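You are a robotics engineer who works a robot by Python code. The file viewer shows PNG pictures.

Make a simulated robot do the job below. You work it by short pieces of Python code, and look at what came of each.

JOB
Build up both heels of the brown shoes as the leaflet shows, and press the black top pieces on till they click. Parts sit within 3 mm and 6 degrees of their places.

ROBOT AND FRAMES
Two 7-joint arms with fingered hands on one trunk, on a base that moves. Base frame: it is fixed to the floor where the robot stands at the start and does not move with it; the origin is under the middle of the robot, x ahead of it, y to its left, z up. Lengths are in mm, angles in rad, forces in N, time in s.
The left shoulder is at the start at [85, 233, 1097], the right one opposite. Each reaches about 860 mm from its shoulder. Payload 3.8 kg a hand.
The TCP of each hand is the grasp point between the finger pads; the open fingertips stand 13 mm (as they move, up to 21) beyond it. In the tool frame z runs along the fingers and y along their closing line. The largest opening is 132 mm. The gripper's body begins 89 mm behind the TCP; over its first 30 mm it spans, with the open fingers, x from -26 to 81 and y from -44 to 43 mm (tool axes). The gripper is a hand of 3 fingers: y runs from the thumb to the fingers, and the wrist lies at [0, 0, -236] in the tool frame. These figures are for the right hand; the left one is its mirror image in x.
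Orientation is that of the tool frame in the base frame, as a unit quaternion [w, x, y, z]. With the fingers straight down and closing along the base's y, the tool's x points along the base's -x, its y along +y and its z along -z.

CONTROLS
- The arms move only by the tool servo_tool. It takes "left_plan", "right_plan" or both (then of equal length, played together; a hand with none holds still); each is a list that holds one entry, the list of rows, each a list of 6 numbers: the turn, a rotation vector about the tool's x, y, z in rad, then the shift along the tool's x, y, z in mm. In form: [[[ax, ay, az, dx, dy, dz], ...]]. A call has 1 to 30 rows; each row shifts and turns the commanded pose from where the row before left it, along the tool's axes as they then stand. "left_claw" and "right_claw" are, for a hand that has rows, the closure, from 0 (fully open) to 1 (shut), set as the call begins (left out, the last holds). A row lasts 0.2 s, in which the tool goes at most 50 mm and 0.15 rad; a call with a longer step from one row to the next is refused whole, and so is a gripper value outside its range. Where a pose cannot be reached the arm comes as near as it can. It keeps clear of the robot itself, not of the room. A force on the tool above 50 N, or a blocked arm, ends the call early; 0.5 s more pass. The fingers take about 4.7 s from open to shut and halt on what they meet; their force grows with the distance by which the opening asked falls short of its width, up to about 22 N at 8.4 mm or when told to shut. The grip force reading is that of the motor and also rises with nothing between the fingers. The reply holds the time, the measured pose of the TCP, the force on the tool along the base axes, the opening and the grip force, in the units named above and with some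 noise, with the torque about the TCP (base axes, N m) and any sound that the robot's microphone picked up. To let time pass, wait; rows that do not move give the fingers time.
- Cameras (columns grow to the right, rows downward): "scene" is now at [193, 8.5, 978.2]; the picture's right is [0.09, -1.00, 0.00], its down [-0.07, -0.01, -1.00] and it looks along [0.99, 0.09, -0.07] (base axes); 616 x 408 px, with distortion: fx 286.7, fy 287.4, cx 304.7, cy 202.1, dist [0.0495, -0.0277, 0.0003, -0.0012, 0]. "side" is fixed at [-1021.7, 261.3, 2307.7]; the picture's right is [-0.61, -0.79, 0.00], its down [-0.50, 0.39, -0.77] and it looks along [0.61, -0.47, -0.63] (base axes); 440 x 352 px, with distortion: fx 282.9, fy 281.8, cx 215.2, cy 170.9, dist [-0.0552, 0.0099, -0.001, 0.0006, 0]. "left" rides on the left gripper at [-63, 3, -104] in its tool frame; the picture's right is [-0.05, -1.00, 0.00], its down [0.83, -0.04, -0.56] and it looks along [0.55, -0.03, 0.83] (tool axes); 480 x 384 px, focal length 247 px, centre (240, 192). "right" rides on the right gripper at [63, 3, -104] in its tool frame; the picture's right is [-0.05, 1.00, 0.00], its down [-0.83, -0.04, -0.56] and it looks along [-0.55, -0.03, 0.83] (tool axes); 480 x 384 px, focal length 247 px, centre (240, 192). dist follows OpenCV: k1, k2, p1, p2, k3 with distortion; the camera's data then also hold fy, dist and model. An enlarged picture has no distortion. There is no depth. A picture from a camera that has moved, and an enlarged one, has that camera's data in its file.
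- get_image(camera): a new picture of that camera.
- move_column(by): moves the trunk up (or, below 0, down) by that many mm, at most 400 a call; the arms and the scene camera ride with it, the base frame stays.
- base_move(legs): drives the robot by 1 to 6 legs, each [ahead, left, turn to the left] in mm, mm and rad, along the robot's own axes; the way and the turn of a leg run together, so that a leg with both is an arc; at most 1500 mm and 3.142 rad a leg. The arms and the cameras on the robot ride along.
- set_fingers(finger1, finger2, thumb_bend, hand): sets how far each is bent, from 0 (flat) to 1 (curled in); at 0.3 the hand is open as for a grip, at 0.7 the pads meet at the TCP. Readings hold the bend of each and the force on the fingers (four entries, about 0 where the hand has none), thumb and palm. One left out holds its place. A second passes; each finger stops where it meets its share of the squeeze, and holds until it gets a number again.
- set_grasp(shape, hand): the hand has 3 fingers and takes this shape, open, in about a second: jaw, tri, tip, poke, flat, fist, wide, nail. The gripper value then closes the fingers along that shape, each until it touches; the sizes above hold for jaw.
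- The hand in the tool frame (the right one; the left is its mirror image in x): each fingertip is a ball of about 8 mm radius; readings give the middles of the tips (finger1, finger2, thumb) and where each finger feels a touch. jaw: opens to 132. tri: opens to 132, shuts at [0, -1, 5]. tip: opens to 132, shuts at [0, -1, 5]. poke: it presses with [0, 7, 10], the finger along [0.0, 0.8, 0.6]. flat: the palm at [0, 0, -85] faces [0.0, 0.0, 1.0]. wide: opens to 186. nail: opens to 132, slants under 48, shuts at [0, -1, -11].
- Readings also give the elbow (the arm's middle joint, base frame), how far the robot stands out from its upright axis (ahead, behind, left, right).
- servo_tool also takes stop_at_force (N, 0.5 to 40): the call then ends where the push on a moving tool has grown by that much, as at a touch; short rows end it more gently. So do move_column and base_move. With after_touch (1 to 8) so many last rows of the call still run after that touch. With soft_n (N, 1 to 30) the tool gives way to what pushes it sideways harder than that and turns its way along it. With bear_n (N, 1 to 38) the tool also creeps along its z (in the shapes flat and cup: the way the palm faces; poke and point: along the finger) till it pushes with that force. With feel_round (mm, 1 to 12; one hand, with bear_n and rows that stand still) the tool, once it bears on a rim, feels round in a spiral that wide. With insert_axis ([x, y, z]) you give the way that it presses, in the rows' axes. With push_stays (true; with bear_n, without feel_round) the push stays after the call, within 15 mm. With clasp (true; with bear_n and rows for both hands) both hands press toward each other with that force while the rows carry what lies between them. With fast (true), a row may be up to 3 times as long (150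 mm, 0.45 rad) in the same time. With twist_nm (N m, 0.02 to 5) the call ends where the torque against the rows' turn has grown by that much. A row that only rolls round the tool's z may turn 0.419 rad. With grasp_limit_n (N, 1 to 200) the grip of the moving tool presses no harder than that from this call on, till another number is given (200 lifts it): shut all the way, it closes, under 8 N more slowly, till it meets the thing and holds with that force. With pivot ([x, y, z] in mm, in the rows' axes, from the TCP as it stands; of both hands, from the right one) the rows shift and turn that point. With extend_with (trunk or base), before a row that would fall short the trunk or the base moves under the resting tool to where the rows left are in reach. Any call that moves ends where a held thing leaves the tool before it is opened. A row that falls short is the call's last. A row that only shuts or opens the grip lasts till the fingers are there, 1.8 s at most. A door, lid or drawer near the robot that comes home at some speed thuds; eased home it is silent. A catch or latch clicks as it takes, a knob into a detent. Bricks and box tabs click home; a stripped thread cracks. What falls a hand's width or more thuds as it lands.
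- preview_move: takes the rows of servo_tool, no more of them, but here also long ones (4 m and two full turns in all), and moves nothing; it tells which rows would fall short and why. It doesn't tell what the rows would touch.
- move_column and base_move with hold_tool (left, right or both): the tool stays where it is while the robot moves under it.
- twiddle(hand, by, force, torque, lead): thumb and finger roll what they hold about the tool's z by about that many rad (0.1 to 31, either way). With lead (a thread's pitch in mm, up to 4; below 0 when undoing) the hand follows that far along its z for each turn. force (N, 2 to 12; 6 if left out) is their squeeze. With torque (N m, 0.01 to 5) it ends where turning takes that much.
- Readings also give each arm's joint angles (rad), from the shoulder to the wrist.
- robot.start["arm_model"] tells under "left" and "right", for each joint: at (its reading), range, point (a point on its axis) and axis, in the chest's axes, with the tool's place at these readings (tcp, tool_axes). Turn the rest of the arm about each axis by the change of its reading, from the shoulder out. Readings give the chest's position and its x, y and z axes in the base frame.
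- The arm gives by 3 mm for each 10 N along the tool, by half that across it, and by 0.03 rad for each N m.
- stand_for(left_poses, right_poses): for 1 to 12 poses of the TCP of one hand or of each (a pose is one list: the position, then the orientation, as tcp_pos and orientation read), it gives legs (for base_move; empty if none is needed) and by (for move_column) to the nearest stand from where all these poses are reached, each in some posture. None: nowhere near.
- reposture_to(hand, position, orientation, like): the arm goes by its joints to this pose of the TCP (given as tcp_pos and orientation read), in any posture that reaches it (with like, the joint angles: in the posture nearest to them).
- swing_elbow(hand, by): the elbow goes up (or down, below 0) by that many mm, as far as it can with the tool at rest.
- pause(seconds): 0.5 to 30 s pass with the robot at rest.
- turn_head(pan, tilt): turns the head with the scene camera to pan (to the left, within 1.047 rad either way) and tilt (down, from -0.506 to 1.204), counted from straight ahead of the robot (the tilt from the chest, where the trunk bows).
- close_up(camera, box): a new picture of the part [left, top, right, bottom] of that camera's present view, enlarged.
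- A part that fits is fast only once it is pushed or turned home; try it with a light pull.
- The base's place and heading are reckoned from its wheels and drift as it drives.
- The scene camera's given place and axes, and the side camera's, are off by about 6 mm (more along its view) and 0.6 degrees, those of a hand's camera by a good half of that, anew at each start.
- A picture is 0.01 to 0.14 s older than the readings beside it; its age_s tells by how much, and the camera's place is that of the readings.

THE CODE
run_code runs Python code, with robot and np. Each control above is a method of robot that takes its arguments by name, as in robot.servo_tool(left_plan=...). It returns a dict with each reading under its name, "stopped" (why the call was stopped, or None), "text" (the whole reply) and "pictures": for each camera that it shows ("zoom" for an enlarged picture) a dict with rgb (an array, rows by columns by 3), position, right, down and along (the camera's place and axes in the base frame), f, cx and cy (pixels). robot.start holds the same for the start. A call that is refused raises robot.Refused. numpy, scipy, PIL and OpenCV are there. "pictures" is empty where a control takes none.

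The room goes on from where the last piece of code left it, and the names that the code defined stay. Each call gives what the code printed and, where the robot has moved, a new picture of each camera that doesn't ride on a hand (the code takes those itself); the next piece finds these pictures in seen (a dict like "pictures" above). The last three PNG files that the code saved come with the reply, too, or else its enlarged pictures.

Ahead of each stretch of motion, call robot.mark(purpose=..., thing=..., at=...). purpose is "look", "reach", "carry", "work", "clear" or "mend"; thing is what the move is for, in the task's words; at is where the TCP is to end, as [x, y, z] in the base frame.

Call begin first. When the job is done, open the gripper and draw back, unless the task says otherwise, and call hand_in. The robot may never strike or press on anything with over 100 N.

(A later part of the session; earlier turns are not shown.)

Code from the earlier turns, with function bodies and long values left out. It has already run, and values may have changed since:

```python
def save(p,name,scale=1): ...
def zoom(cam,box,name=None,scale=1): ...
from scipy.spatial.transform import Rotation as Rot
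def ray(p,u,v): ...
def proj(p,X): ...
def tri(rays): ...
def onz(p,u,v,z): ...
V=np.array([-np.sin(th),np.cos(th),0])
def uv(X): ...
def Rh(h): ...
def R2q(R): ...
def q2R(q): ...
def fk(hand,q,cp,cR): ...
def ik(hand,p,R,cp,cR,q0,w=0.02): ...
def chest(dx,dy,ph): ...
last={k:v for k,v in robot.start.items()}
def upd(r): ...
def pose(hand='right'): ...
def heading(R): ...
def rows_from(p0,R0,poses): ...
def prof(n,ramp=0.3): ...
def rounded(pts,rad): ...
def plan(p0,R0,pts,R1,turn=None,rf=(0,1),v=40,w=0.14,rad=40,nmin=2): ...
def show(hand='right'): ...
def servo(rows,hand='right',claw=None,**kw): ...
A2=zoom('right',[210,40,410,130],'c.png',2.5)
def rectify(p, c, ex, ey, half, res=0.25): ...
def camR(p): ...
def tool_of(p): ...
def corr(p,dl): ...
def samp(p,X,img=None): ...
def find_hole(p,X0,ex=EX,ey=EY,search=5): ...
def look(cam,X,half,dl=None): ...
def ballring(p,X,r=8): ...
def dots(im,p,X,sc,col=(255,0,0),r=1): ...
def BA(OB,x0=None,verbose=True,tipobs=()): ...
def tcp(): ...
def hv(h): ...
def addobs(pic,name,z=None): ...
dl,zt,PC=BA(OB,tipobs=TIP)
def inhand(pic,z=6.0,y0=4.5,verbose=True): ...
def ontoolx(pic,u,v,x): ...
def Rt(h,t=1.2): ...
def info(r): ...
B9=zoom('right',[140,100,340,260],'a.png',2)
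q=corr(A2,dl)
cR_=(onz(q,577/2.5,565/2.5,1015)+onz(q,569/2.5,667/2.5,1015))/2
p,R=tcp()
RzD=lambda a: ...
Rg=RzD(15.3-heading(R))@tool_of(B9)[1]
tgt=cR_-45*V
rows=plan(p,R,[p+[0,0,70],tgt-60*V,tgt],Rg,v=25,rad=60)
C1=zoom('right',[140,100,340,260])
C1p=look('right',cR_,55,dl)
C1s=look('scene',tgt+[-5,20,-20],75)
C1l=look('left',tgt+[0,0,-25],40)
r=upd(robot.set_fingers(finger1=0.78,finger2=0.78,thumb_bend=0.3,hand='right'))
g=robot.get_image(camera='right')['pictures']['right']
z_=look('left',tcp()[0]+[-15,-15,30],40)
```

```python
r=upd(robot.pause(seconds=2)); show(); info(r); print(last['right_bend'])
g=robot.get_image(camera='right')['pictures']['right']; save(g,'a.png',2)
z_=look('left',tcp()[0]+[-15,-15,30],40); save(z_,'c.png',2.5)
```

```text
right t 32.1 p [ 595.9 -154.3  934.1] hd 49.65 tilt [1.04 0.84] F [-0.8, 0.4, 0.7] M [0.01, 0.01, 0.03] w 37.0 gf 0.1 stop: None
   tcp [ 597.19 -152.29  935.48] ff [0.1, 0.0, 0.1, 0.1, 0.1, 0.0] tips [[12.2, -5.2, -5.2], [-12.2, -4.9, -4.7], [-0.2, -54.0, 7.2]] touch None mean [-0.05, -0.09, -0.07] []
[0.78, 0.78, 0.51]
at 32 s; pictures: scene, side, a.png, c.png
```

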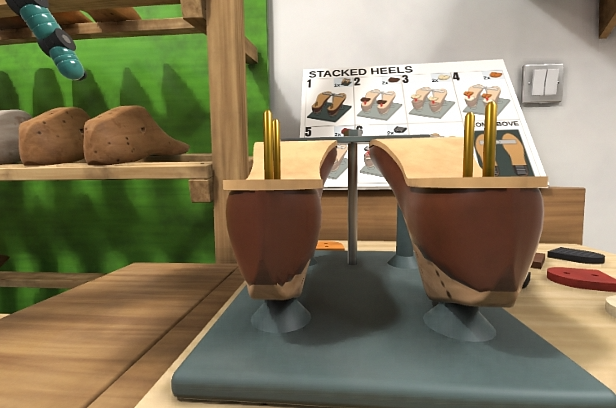

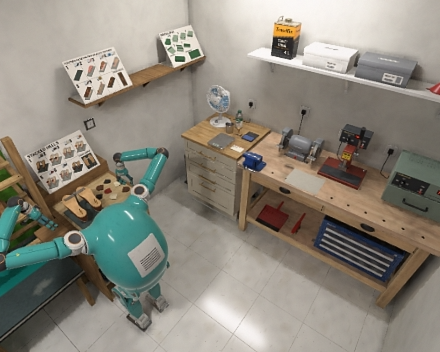

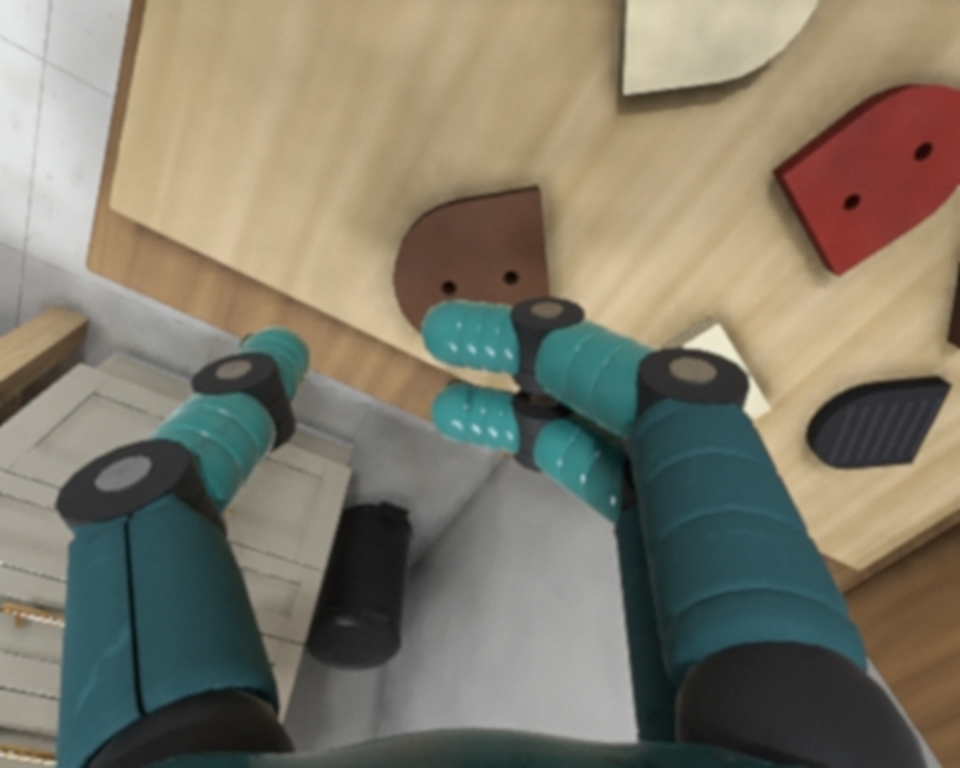

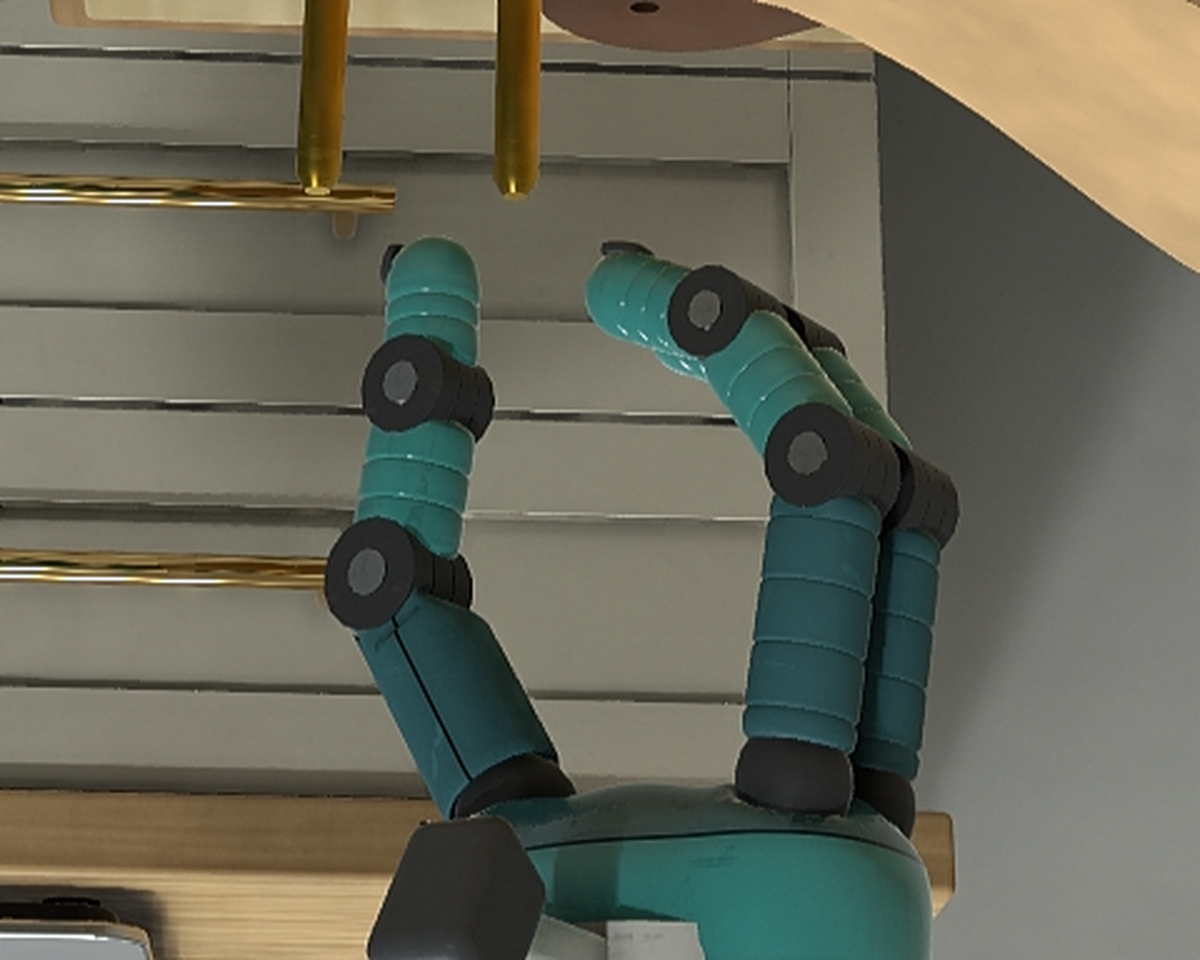

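```python
print(ontoolx(g,547/2,310/2,21),ontoolx(g,692/2,370/2,22),'thumb',ontoolx(g,233/2,370/2,9.5),ontoolx(g,123/2,472/2,10.5))
r=upd(robot.pause(seconds=0.5)); show(); info(r); print(last['right_bend'])
g=robot.get_image(camera='right')['pictures']['right']; save(g,'a.png',2)
z_=look('left',tcp()[0]+[-15,-15,30],40); save(z_,'c.png',2.5)
```

```text
[ 21.    16.52 -14.55] [ 22.    36.65 -41.84] thumb [  9.5  -54.87 -13.01] [ 10.5  -59.4  -47.07]
right t 32.6 p [ 595.9 -154.3  934.1] hd 49.65 tilt [1.04 0.84] F [-0.3, 0.6, -0.3] M [0.02, 0.01, 0.0] w 40.7 gf 0.0 stop: None
   tcp [ 597.19 -152.29  935.48] ff [0.0, 0.1, 0.1, 0.1, 0.0, 0.0] tips [[12.2, -5.2, -5.2], [-12.2, -4.9, -4.7], [0.0, -58.3, 7.2]] touch None mean [0.32, 0.18, 0.12] []
[0.78, 0.78, 0.52]
at 33 s; pictures: scene, side, a.png, c.png
```

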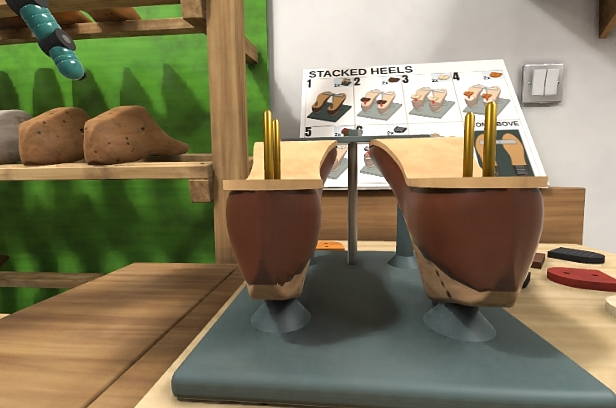

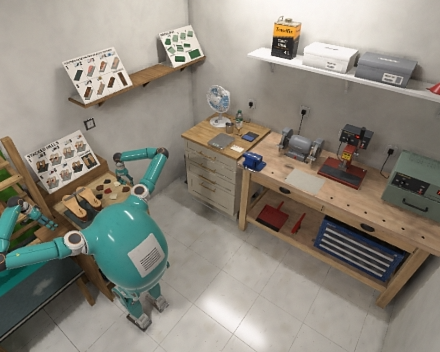

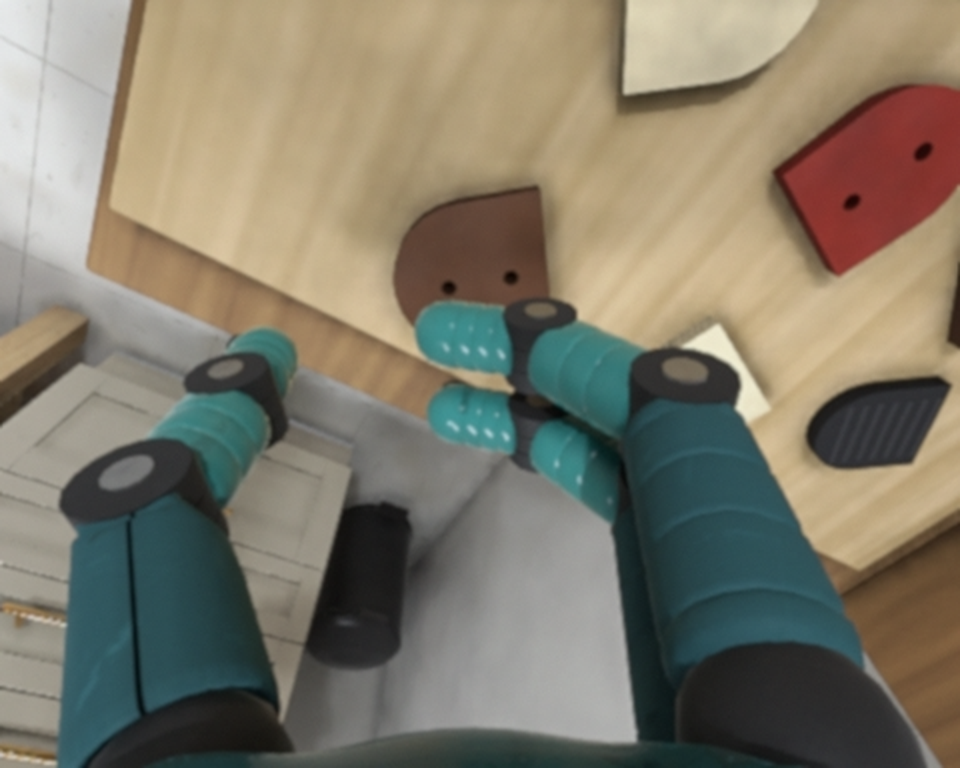

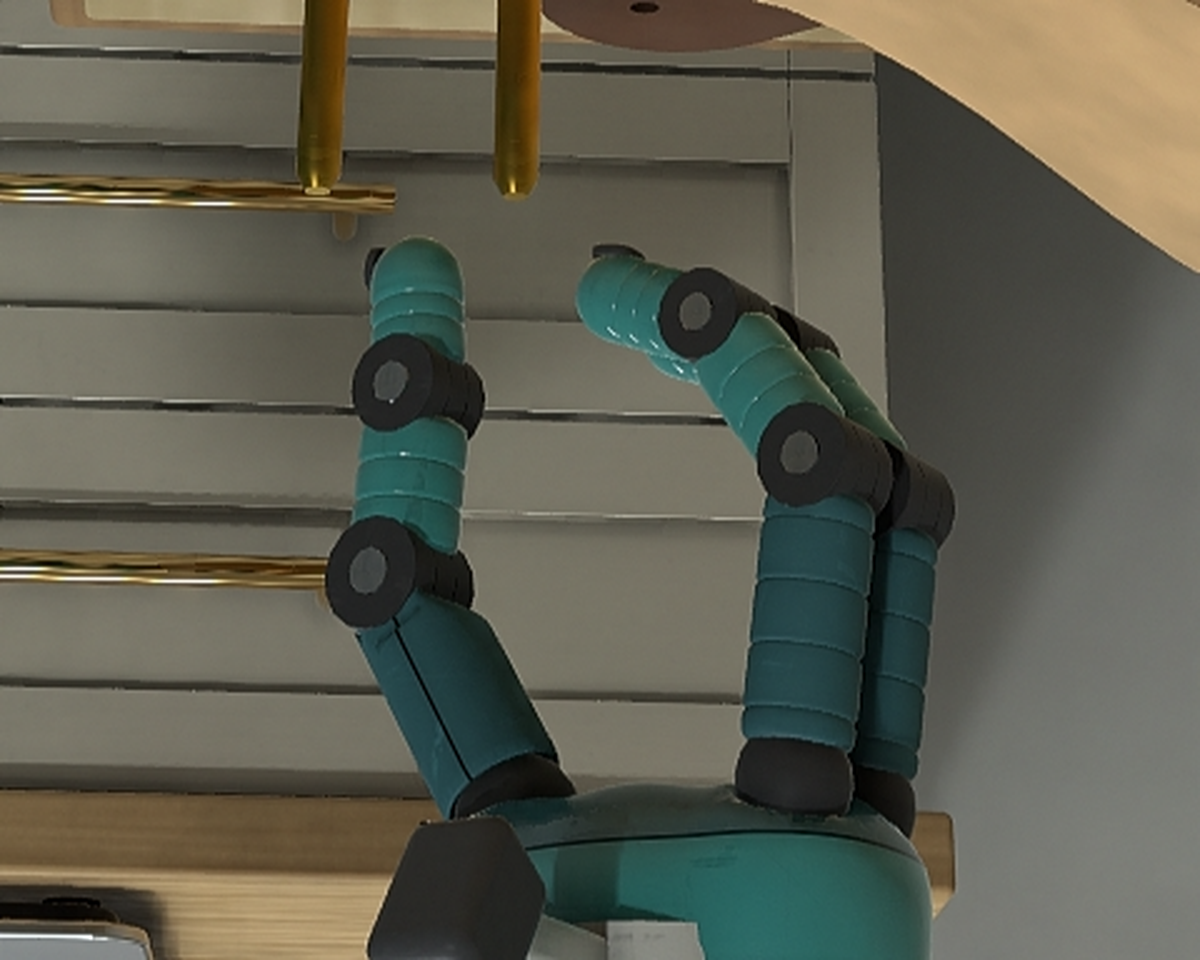

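```python
r=servo([[0,0,0,0,0,0]]*4,claw=1-13/132); info(r); print(last['right_bend'],last['right_shape'])
g=robot.get_image(camera='right')['pictures']['right']; save(g,'a.png',2)
```

```text
right t 34.8 p [ 595.9 -154.3  934.1] hd 49.65 tilt [1.04 0.84] F [-0.4, -0.5, 0.0] M [-0.03, 0.03, 0.03] w 12.2 gf 0.1 stop: None
   tcp [ 597.19 -152.29  935.48] ff [0.0, 0.0, 0.0, 0.1, 0.1, 0.1] tips [[12.3, 14.0, -9.8], [-12.2, 13.8, -10.9], [-0.6, -14.9, -12.1]] touch None mean [-0.24, 0.16, 0.07] []
[0.72, 0.72, 0.56] nail
at 35 s; pictures: scene, side, a.png
```

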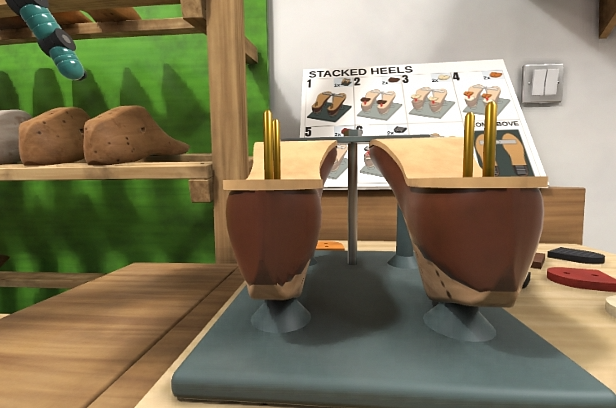

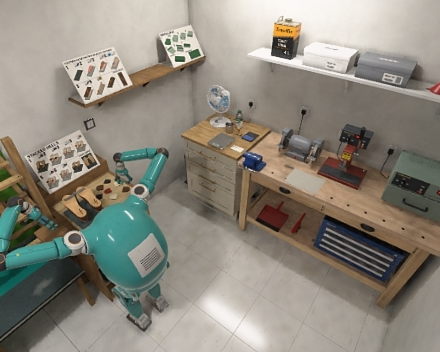

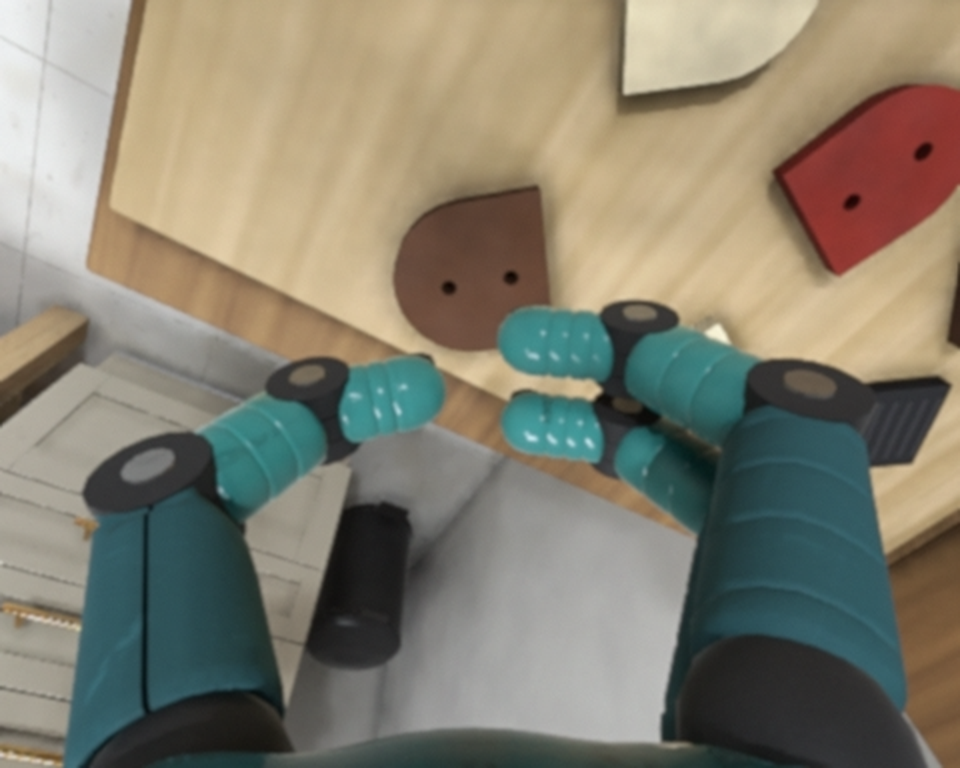

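```python
print(ontoolx(g,639/2,313/2,21),ontoolx(g,810/2,383/2,22))
r=upd(robot.set_fingers(thumb_bend=0.35,hand='right')); show(); info(r); print(last['right_bend'])
r=upd(robot.pause(seconds=2)); show(); info(r); print(last['right_bend'])
g=robot.get_image(camera='right')['pictures']['right']; save(g,'a.png',2)
z_=look('left',tcp()[0]+[-15,-15,30],40); save(z_,'c.png',2.5)
```

```text
[ 21.    34.66 -18.27] [ 22.    52.49 -47.09]
right t 36.1 p [ 595.9 -154.3  934.1] hd 49.65 tilt [1.04 0.84] F [0.4, -0.9, 0.2] M [0.03, 0.03, -0.04] w 47.3 gf 0.1 stop: None
   tcp [ 597.19 -152.29  935.48] ff [0.0, 0.0, 0.0, 0.1, 0.0, 0.1] tips [[12.1, 14.9, -11.5], [-12.2, 13.8, -10.9], [0.0, -46.4, 0.7]] touch None mean [-0.2, -0.07, -0.2] []
[0.71, 0.72, 0.38]
right t 38.1 p [ 595.9 -154.3  934.1] hd 49.65 tilt [1.04 0.84] F [-1.1, 0.6, -0.5] M [0.0, 0.0, 0.04] w 58.7 gf 0.0 stop: None
   tcp [ 597.19 -152.29  935.48] ff [0.0, 0.0, 0.0, 0.1, 0.0, 0.1] tips [[12.1, 14.9, -11.5], [-12.2, 13.8, -10.9], [-0.3, -58.0, 2.0]] touch None mean [-0.04, -0.15, -0.03] []
[0.71, 0.72, 0.33]
at 38 s; pictures: scene, side, a.png, c.png
```

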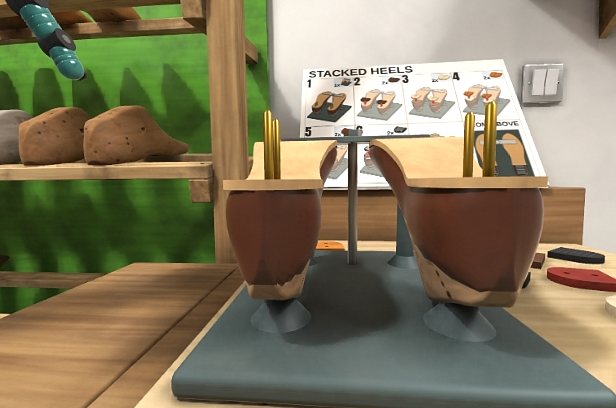

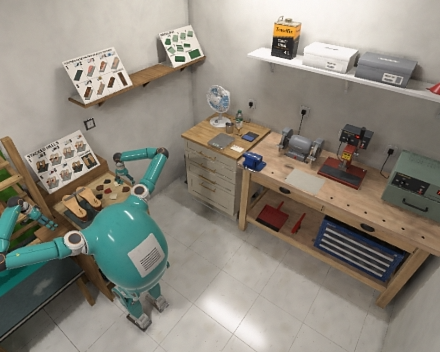

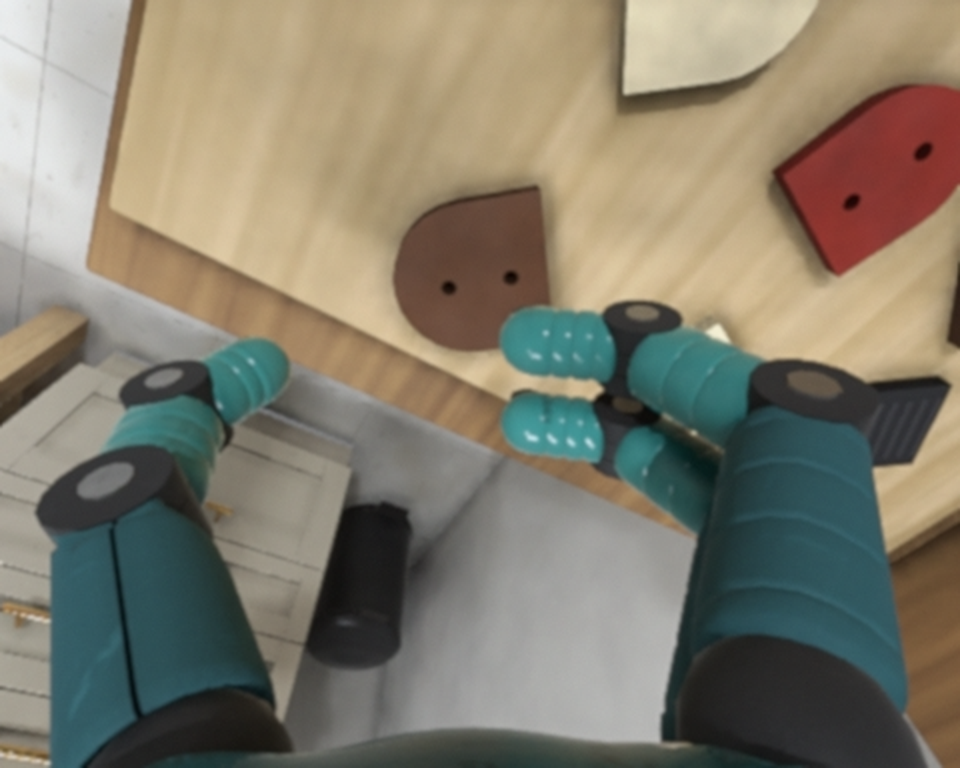

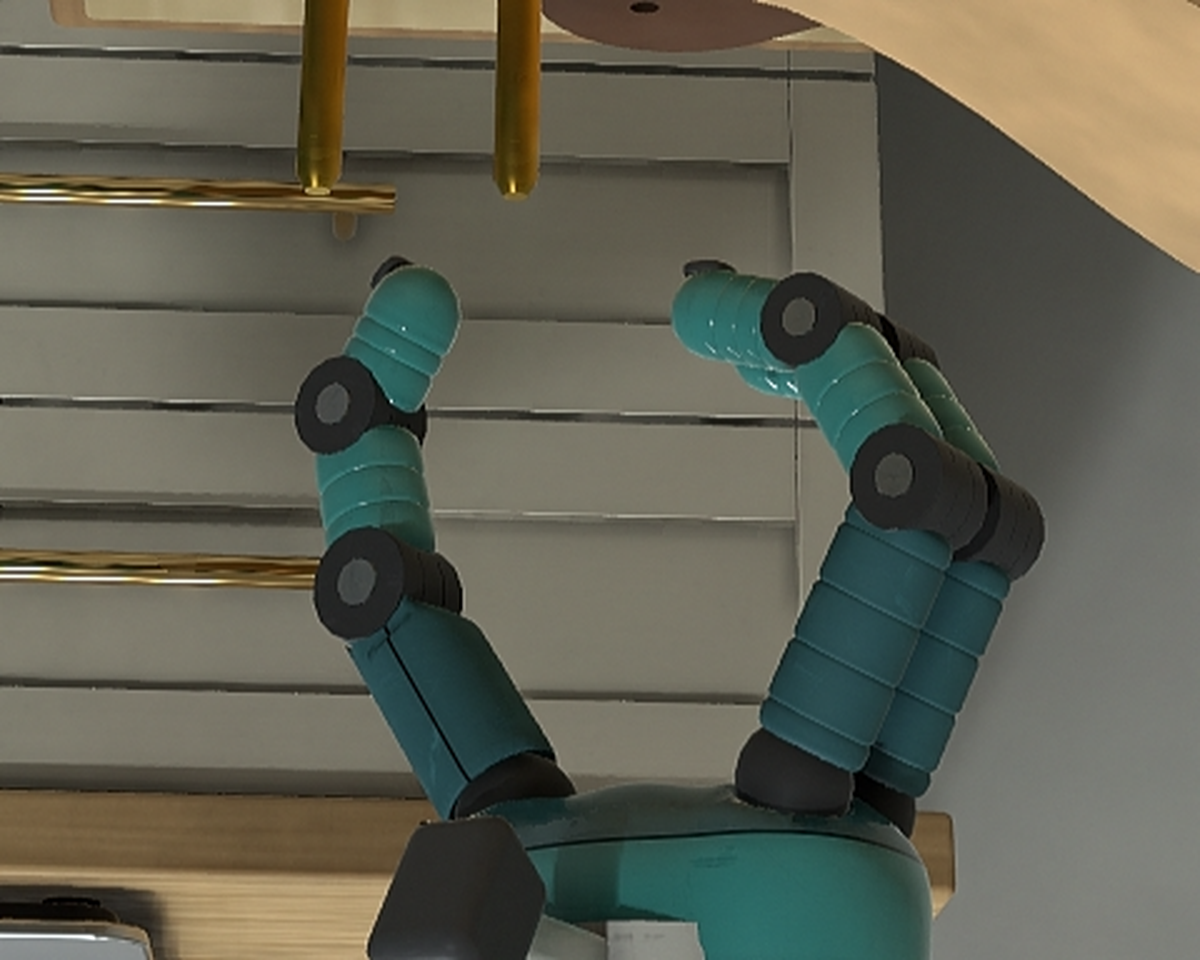

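```python
z_=zoom('right',[180,85,300,180]); q=corr(z_,dl); gq=corr(g,dl)
f,_,_=find_hole(q,onz(gq,511/2,277/2,zt[0]),search=2); r_,_,_=find_hole(q,onz(gq,449/2,288/2,zt[0]),search=2)
h=np.degrees(np.arctan2(*(f-r_)[1::-1])); hc=(f+r_)/2; print(hc,np.linalg.norm(f-r_),h,uv(hc))
ZM=870.7  # board height as felt by the nail
FT=np.array([0,14.3,-11.2])
Rg=Rt(h,-13.3)
fc=hc+(22.9+8+1.5)*hv(h); fc[2]=ZM+8
G=fc-Rg@FT; print(G,uv(G+Rg@[0,-66,4]))
p,R=tcp()
r=servo(plan(p,R,[G+[0,0,22]],Rg,v=10,w=0.05)); info(r); print(last['right_bend'])
g=robot.get_image(camera='right')['pictures']['right']; save(g,'a.png',2)
z_=look('left',tcp()[0]+[-15,-15,40],40); save(z_,'c.png',2.5)
```

```text
[ 599.09 -150.4   881.41] 21.95268762499167 55.458126328048856 [ 538.17 -303.15  881.41]
[ 608.11 -137.29  871.09] [ 500.54 -334.91  882.38]
right t 39.9 p [ 608.9 -138.5  893.9] hd 55.56 tilt [ -7.26 -10.74] F [0.1, 0.5, -0.3] M [0.01, -0.01, 0.01] w 59.5 gf 0.0 stop: None
   tcp [ 609.66 -137.13  892.62] ff [0.1, 0.0, 0.1, 0.0, 0.0, 0.0] tips [[12.1, 14.9, -11.5], [-12.2, 13.8, -10.9], [-0.3, -58.0, 2.0]] touch None mean None []
[0.71, 0.72, 0.33]
at 40 s; pictures: scene, side, a.png, c.png
```

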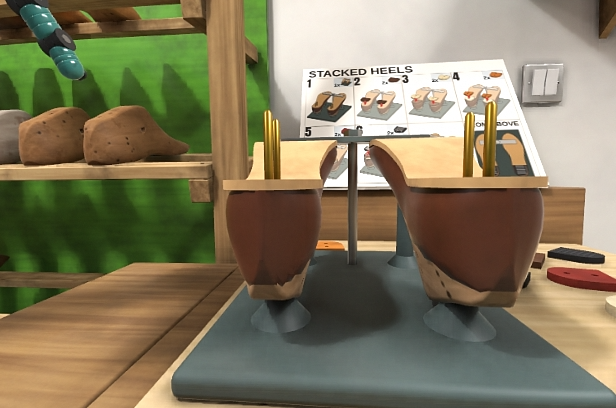

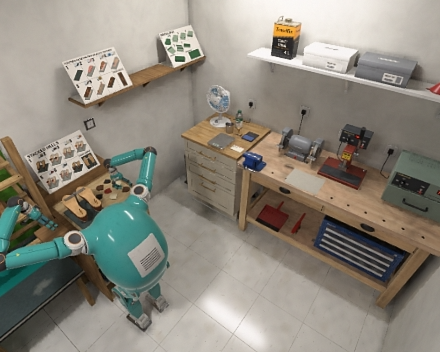

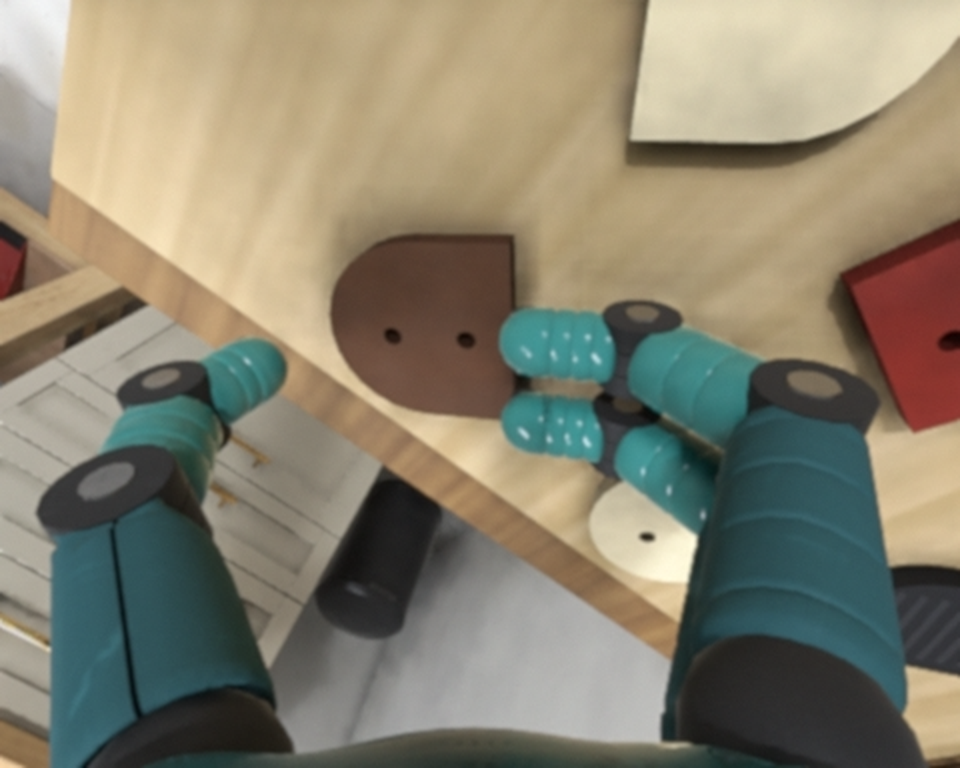

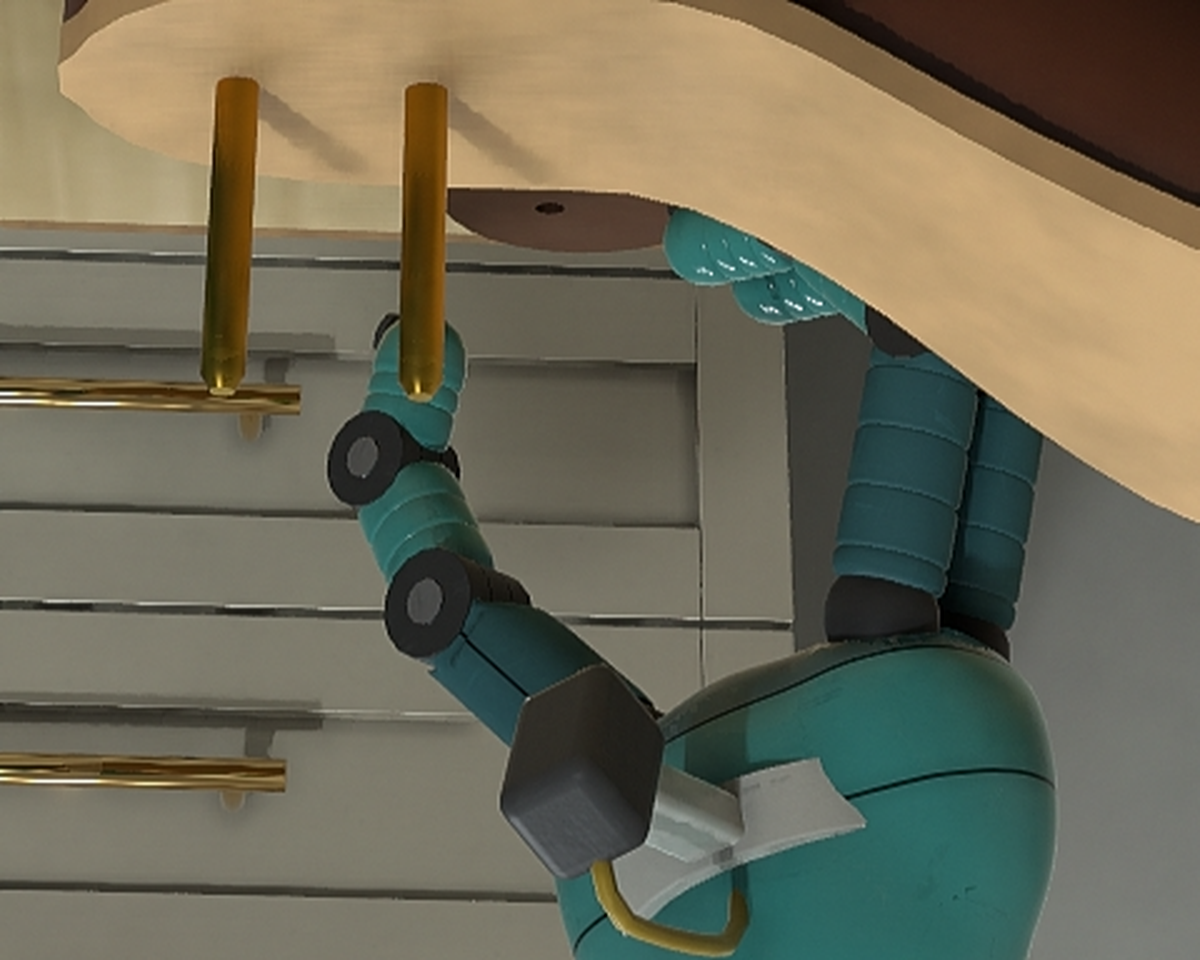

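```python
print('thumb',ontoolx(g,161/2,378/2,9.5),ontoolx(g,105/2,481/2,10.5))
r=upd(robot.set_fingers(thumb_bend=0.3,hand='right')); show(); info(r); print(last['right_bend'])
g=robot.get_image(camera='right')['pictures']['right']; save(g,'a.png',2)
r=upd(robot.pause(seconds=1)); show(); info(r); print(last['right_bend'])
g=robot.get_image(camera='right')['pictures']['right']; save(g,'b.png',2)
z_=look('left',tcp()[0]+[-15,-15,40],40); save(z_,'c.png',2.5)
```

```text
thumb [  9.5  -70.66 -14.91] [ 10.5  -61.24 -49.1 ]
right t 41.2 p [ 608.9 -138.6  894.1] hd 55.45 tilt [ -7.27 -10.73] F [0.5, -0.4, 0.2] M [0.0, -0.03, -0.02] w 72.0 gf 0.1 stop: None
   tcp [ 609.61 -137.28  892.71] ff [0.0, 0.0, 0.0, 0.1, 0.0, 0.0] tips [[12.1, 14.9, -11.5], [-12.2, 13.8, -10.9], [-0.3, -70.2, 4.3]] touch None mean [-0.23, -0.1, -0.02] []
[0.71, 0.72, 0.3]
right t 42.2 p [ 608.9 -138.6  894. ] hd 55.45 tilt [ -7.27 -10.73] F [-0.7, 0.0, 0.0] M [0.04, 0.02, -0.02] w 76.3 gf 0.1 stop: None
   tcp [ 609.6  -137.29  892.71] ff [0.0, 0.0, 0.1, 0.0, 0.0, 0.1] tips [[12.1, 14.9, -11.5], [-12.2, 13.8, -10.9], [-0.2, -74.5, 5.0]] touch None mean [0.1, 0.08, 0.13] []
[0.71, 0.72, 0.28]
at 42 s; pictures: scene, side, a.png, b.png, c.png
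```

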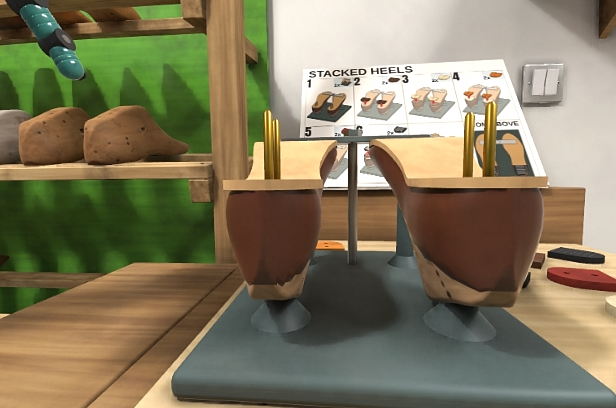

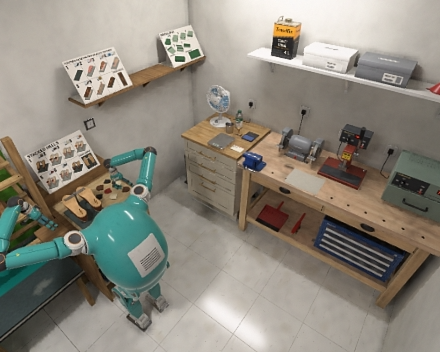

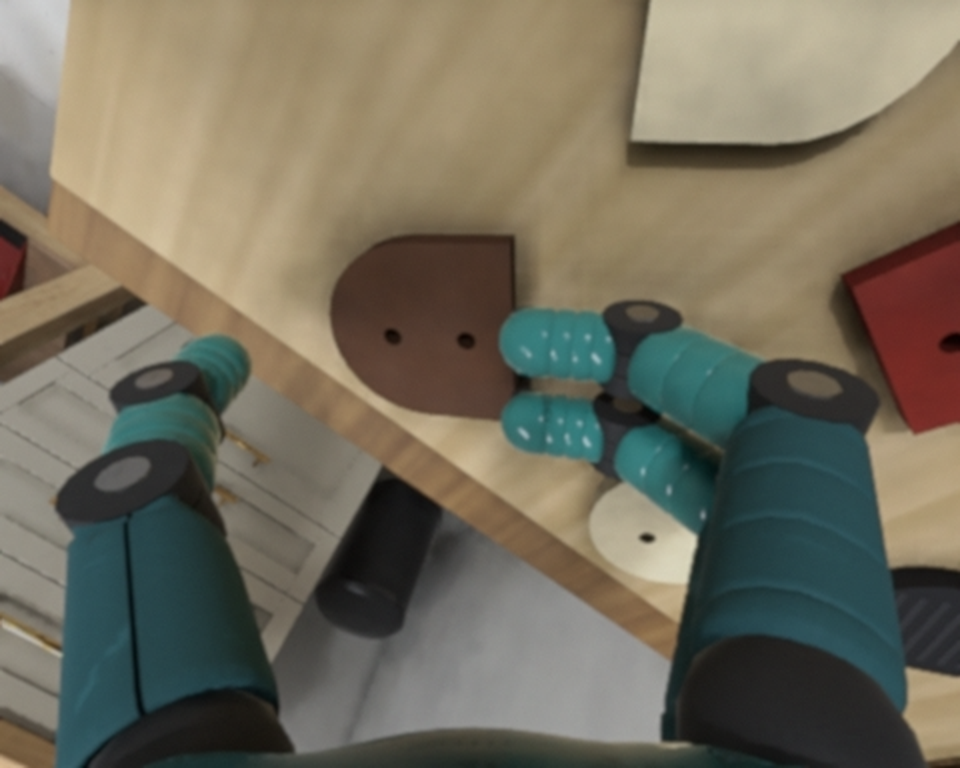

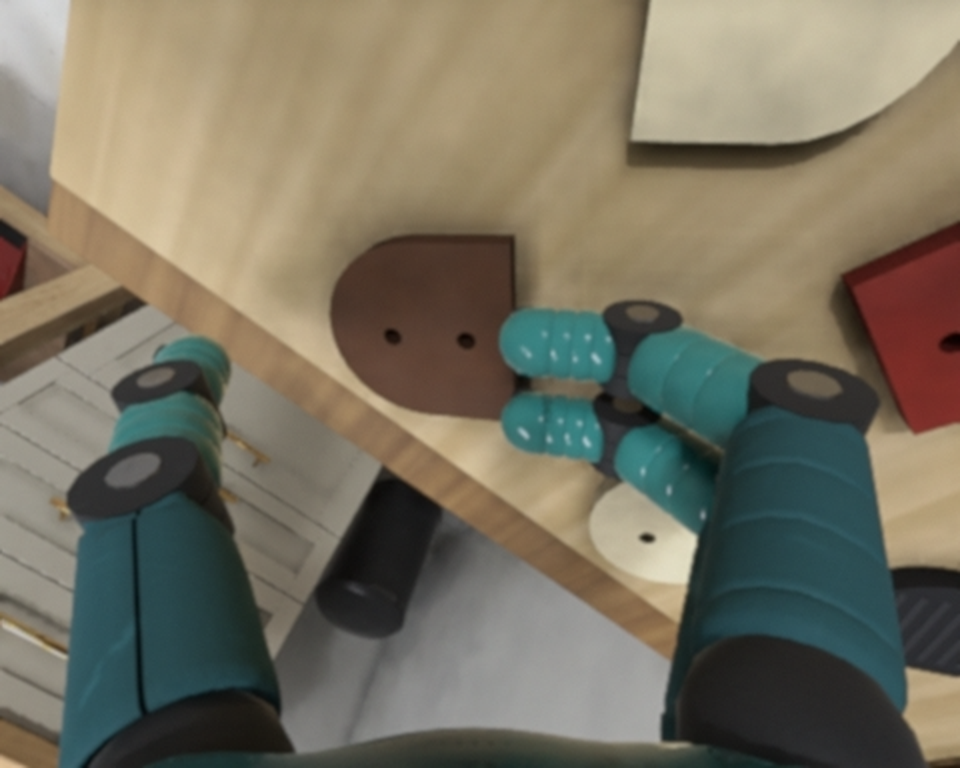

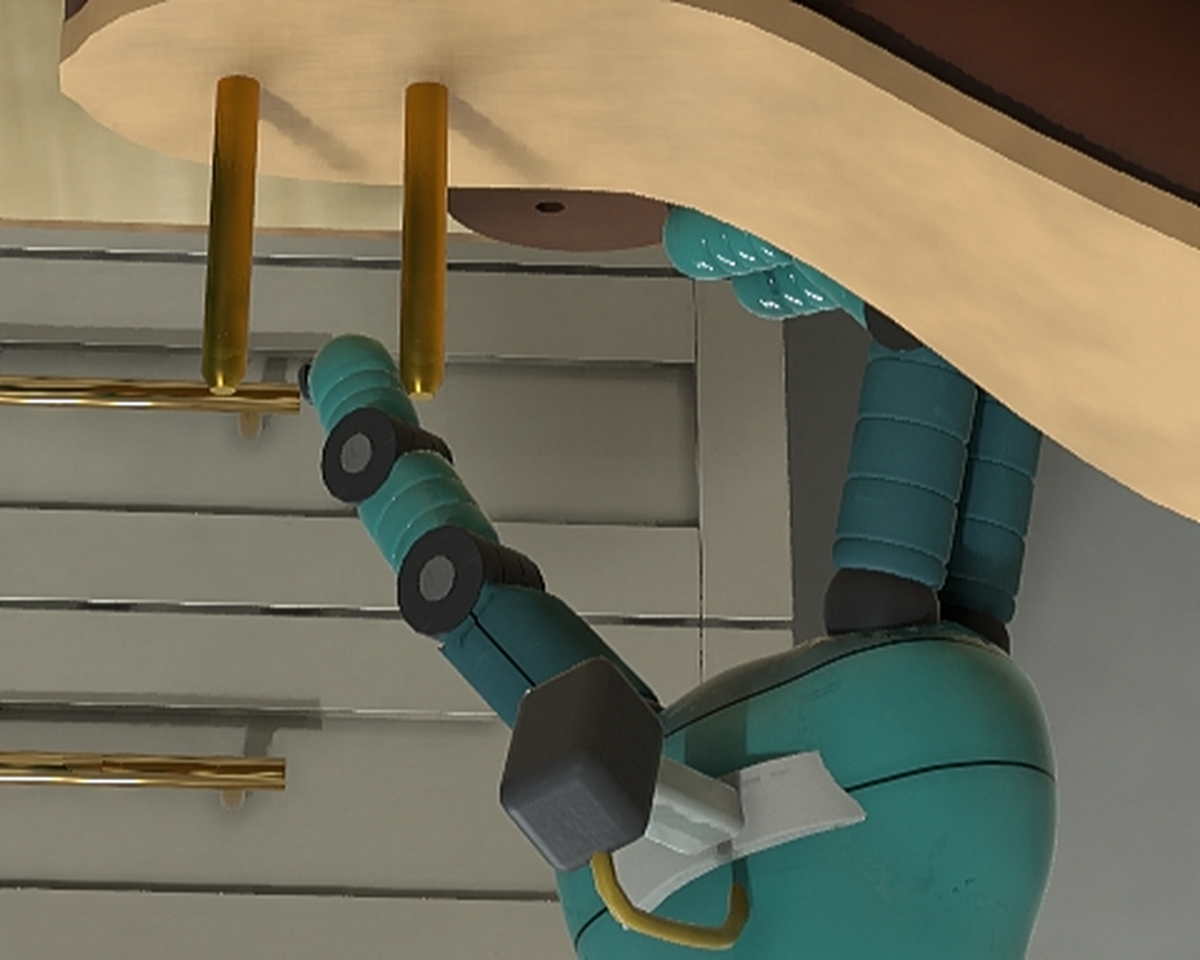

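```python
r=upd(robot.set_fingers(thumb_bend=0.38,hand='right')); show(); info(r); print(last['right_bend'])
g=robot.get_image(camera='right')['pictures']['right']; save(g,'a.png',2)
r=upd(robot.pause(seconds=1)); show(); info(r); print(last['right_bend'])
g=robot.get_image(camera='right')['pictures']['right']; save(g,'b.png',2)
z_=look('left',tcp()[0]+[-15,-15,40],40); save(z_,'c.png',2.5)
```

```text
right t 43.4 p [ 608.9 -138.6  894. ] hd 55.45 tilt [ -7.27 -10.73] F [-1.1, -0.6, -0.1] M [-0.02, 0.02, 0.04] w 82.5 gf 0.1 stop: None
   tcp [ 609.6  -137.29  892.71] ff [0.0, 0.0, 0.0, 0.1, 0.1, 0.1] tips [[12.1, 14.9, -11.5], [-12.2, 13.8, -10.9], [-0.1, -81.3, 0.1]] touch None mean [-0.07, -0.19, -0.15] []
[0.71, 0.72, 0.31]
right t 44.4 p [ 608.9 -138.6  894. ] hd 55.45 tilt [ -7.27 -10.73] F [0.0, 0.3, -1.0] M [0.0, -0.03, -0.01] w 79.4 gf 0.1 stop: None
   tcp [ 609.6  -137.29  892.71] ff [0.0, 0.0, 0.1, 0.0, 0.1, 0.0] tips [[12.1, 14.9, -11.5], [-12.2, 13.8, -10.9], [-0.3, -77.6, 2.3]] touch None mean [-0.1, -0.16, 0.3] []
[0.71, 0.72, 0.31]
at 44 s; pictures: scene, side, a.png, b.png, c.png
```

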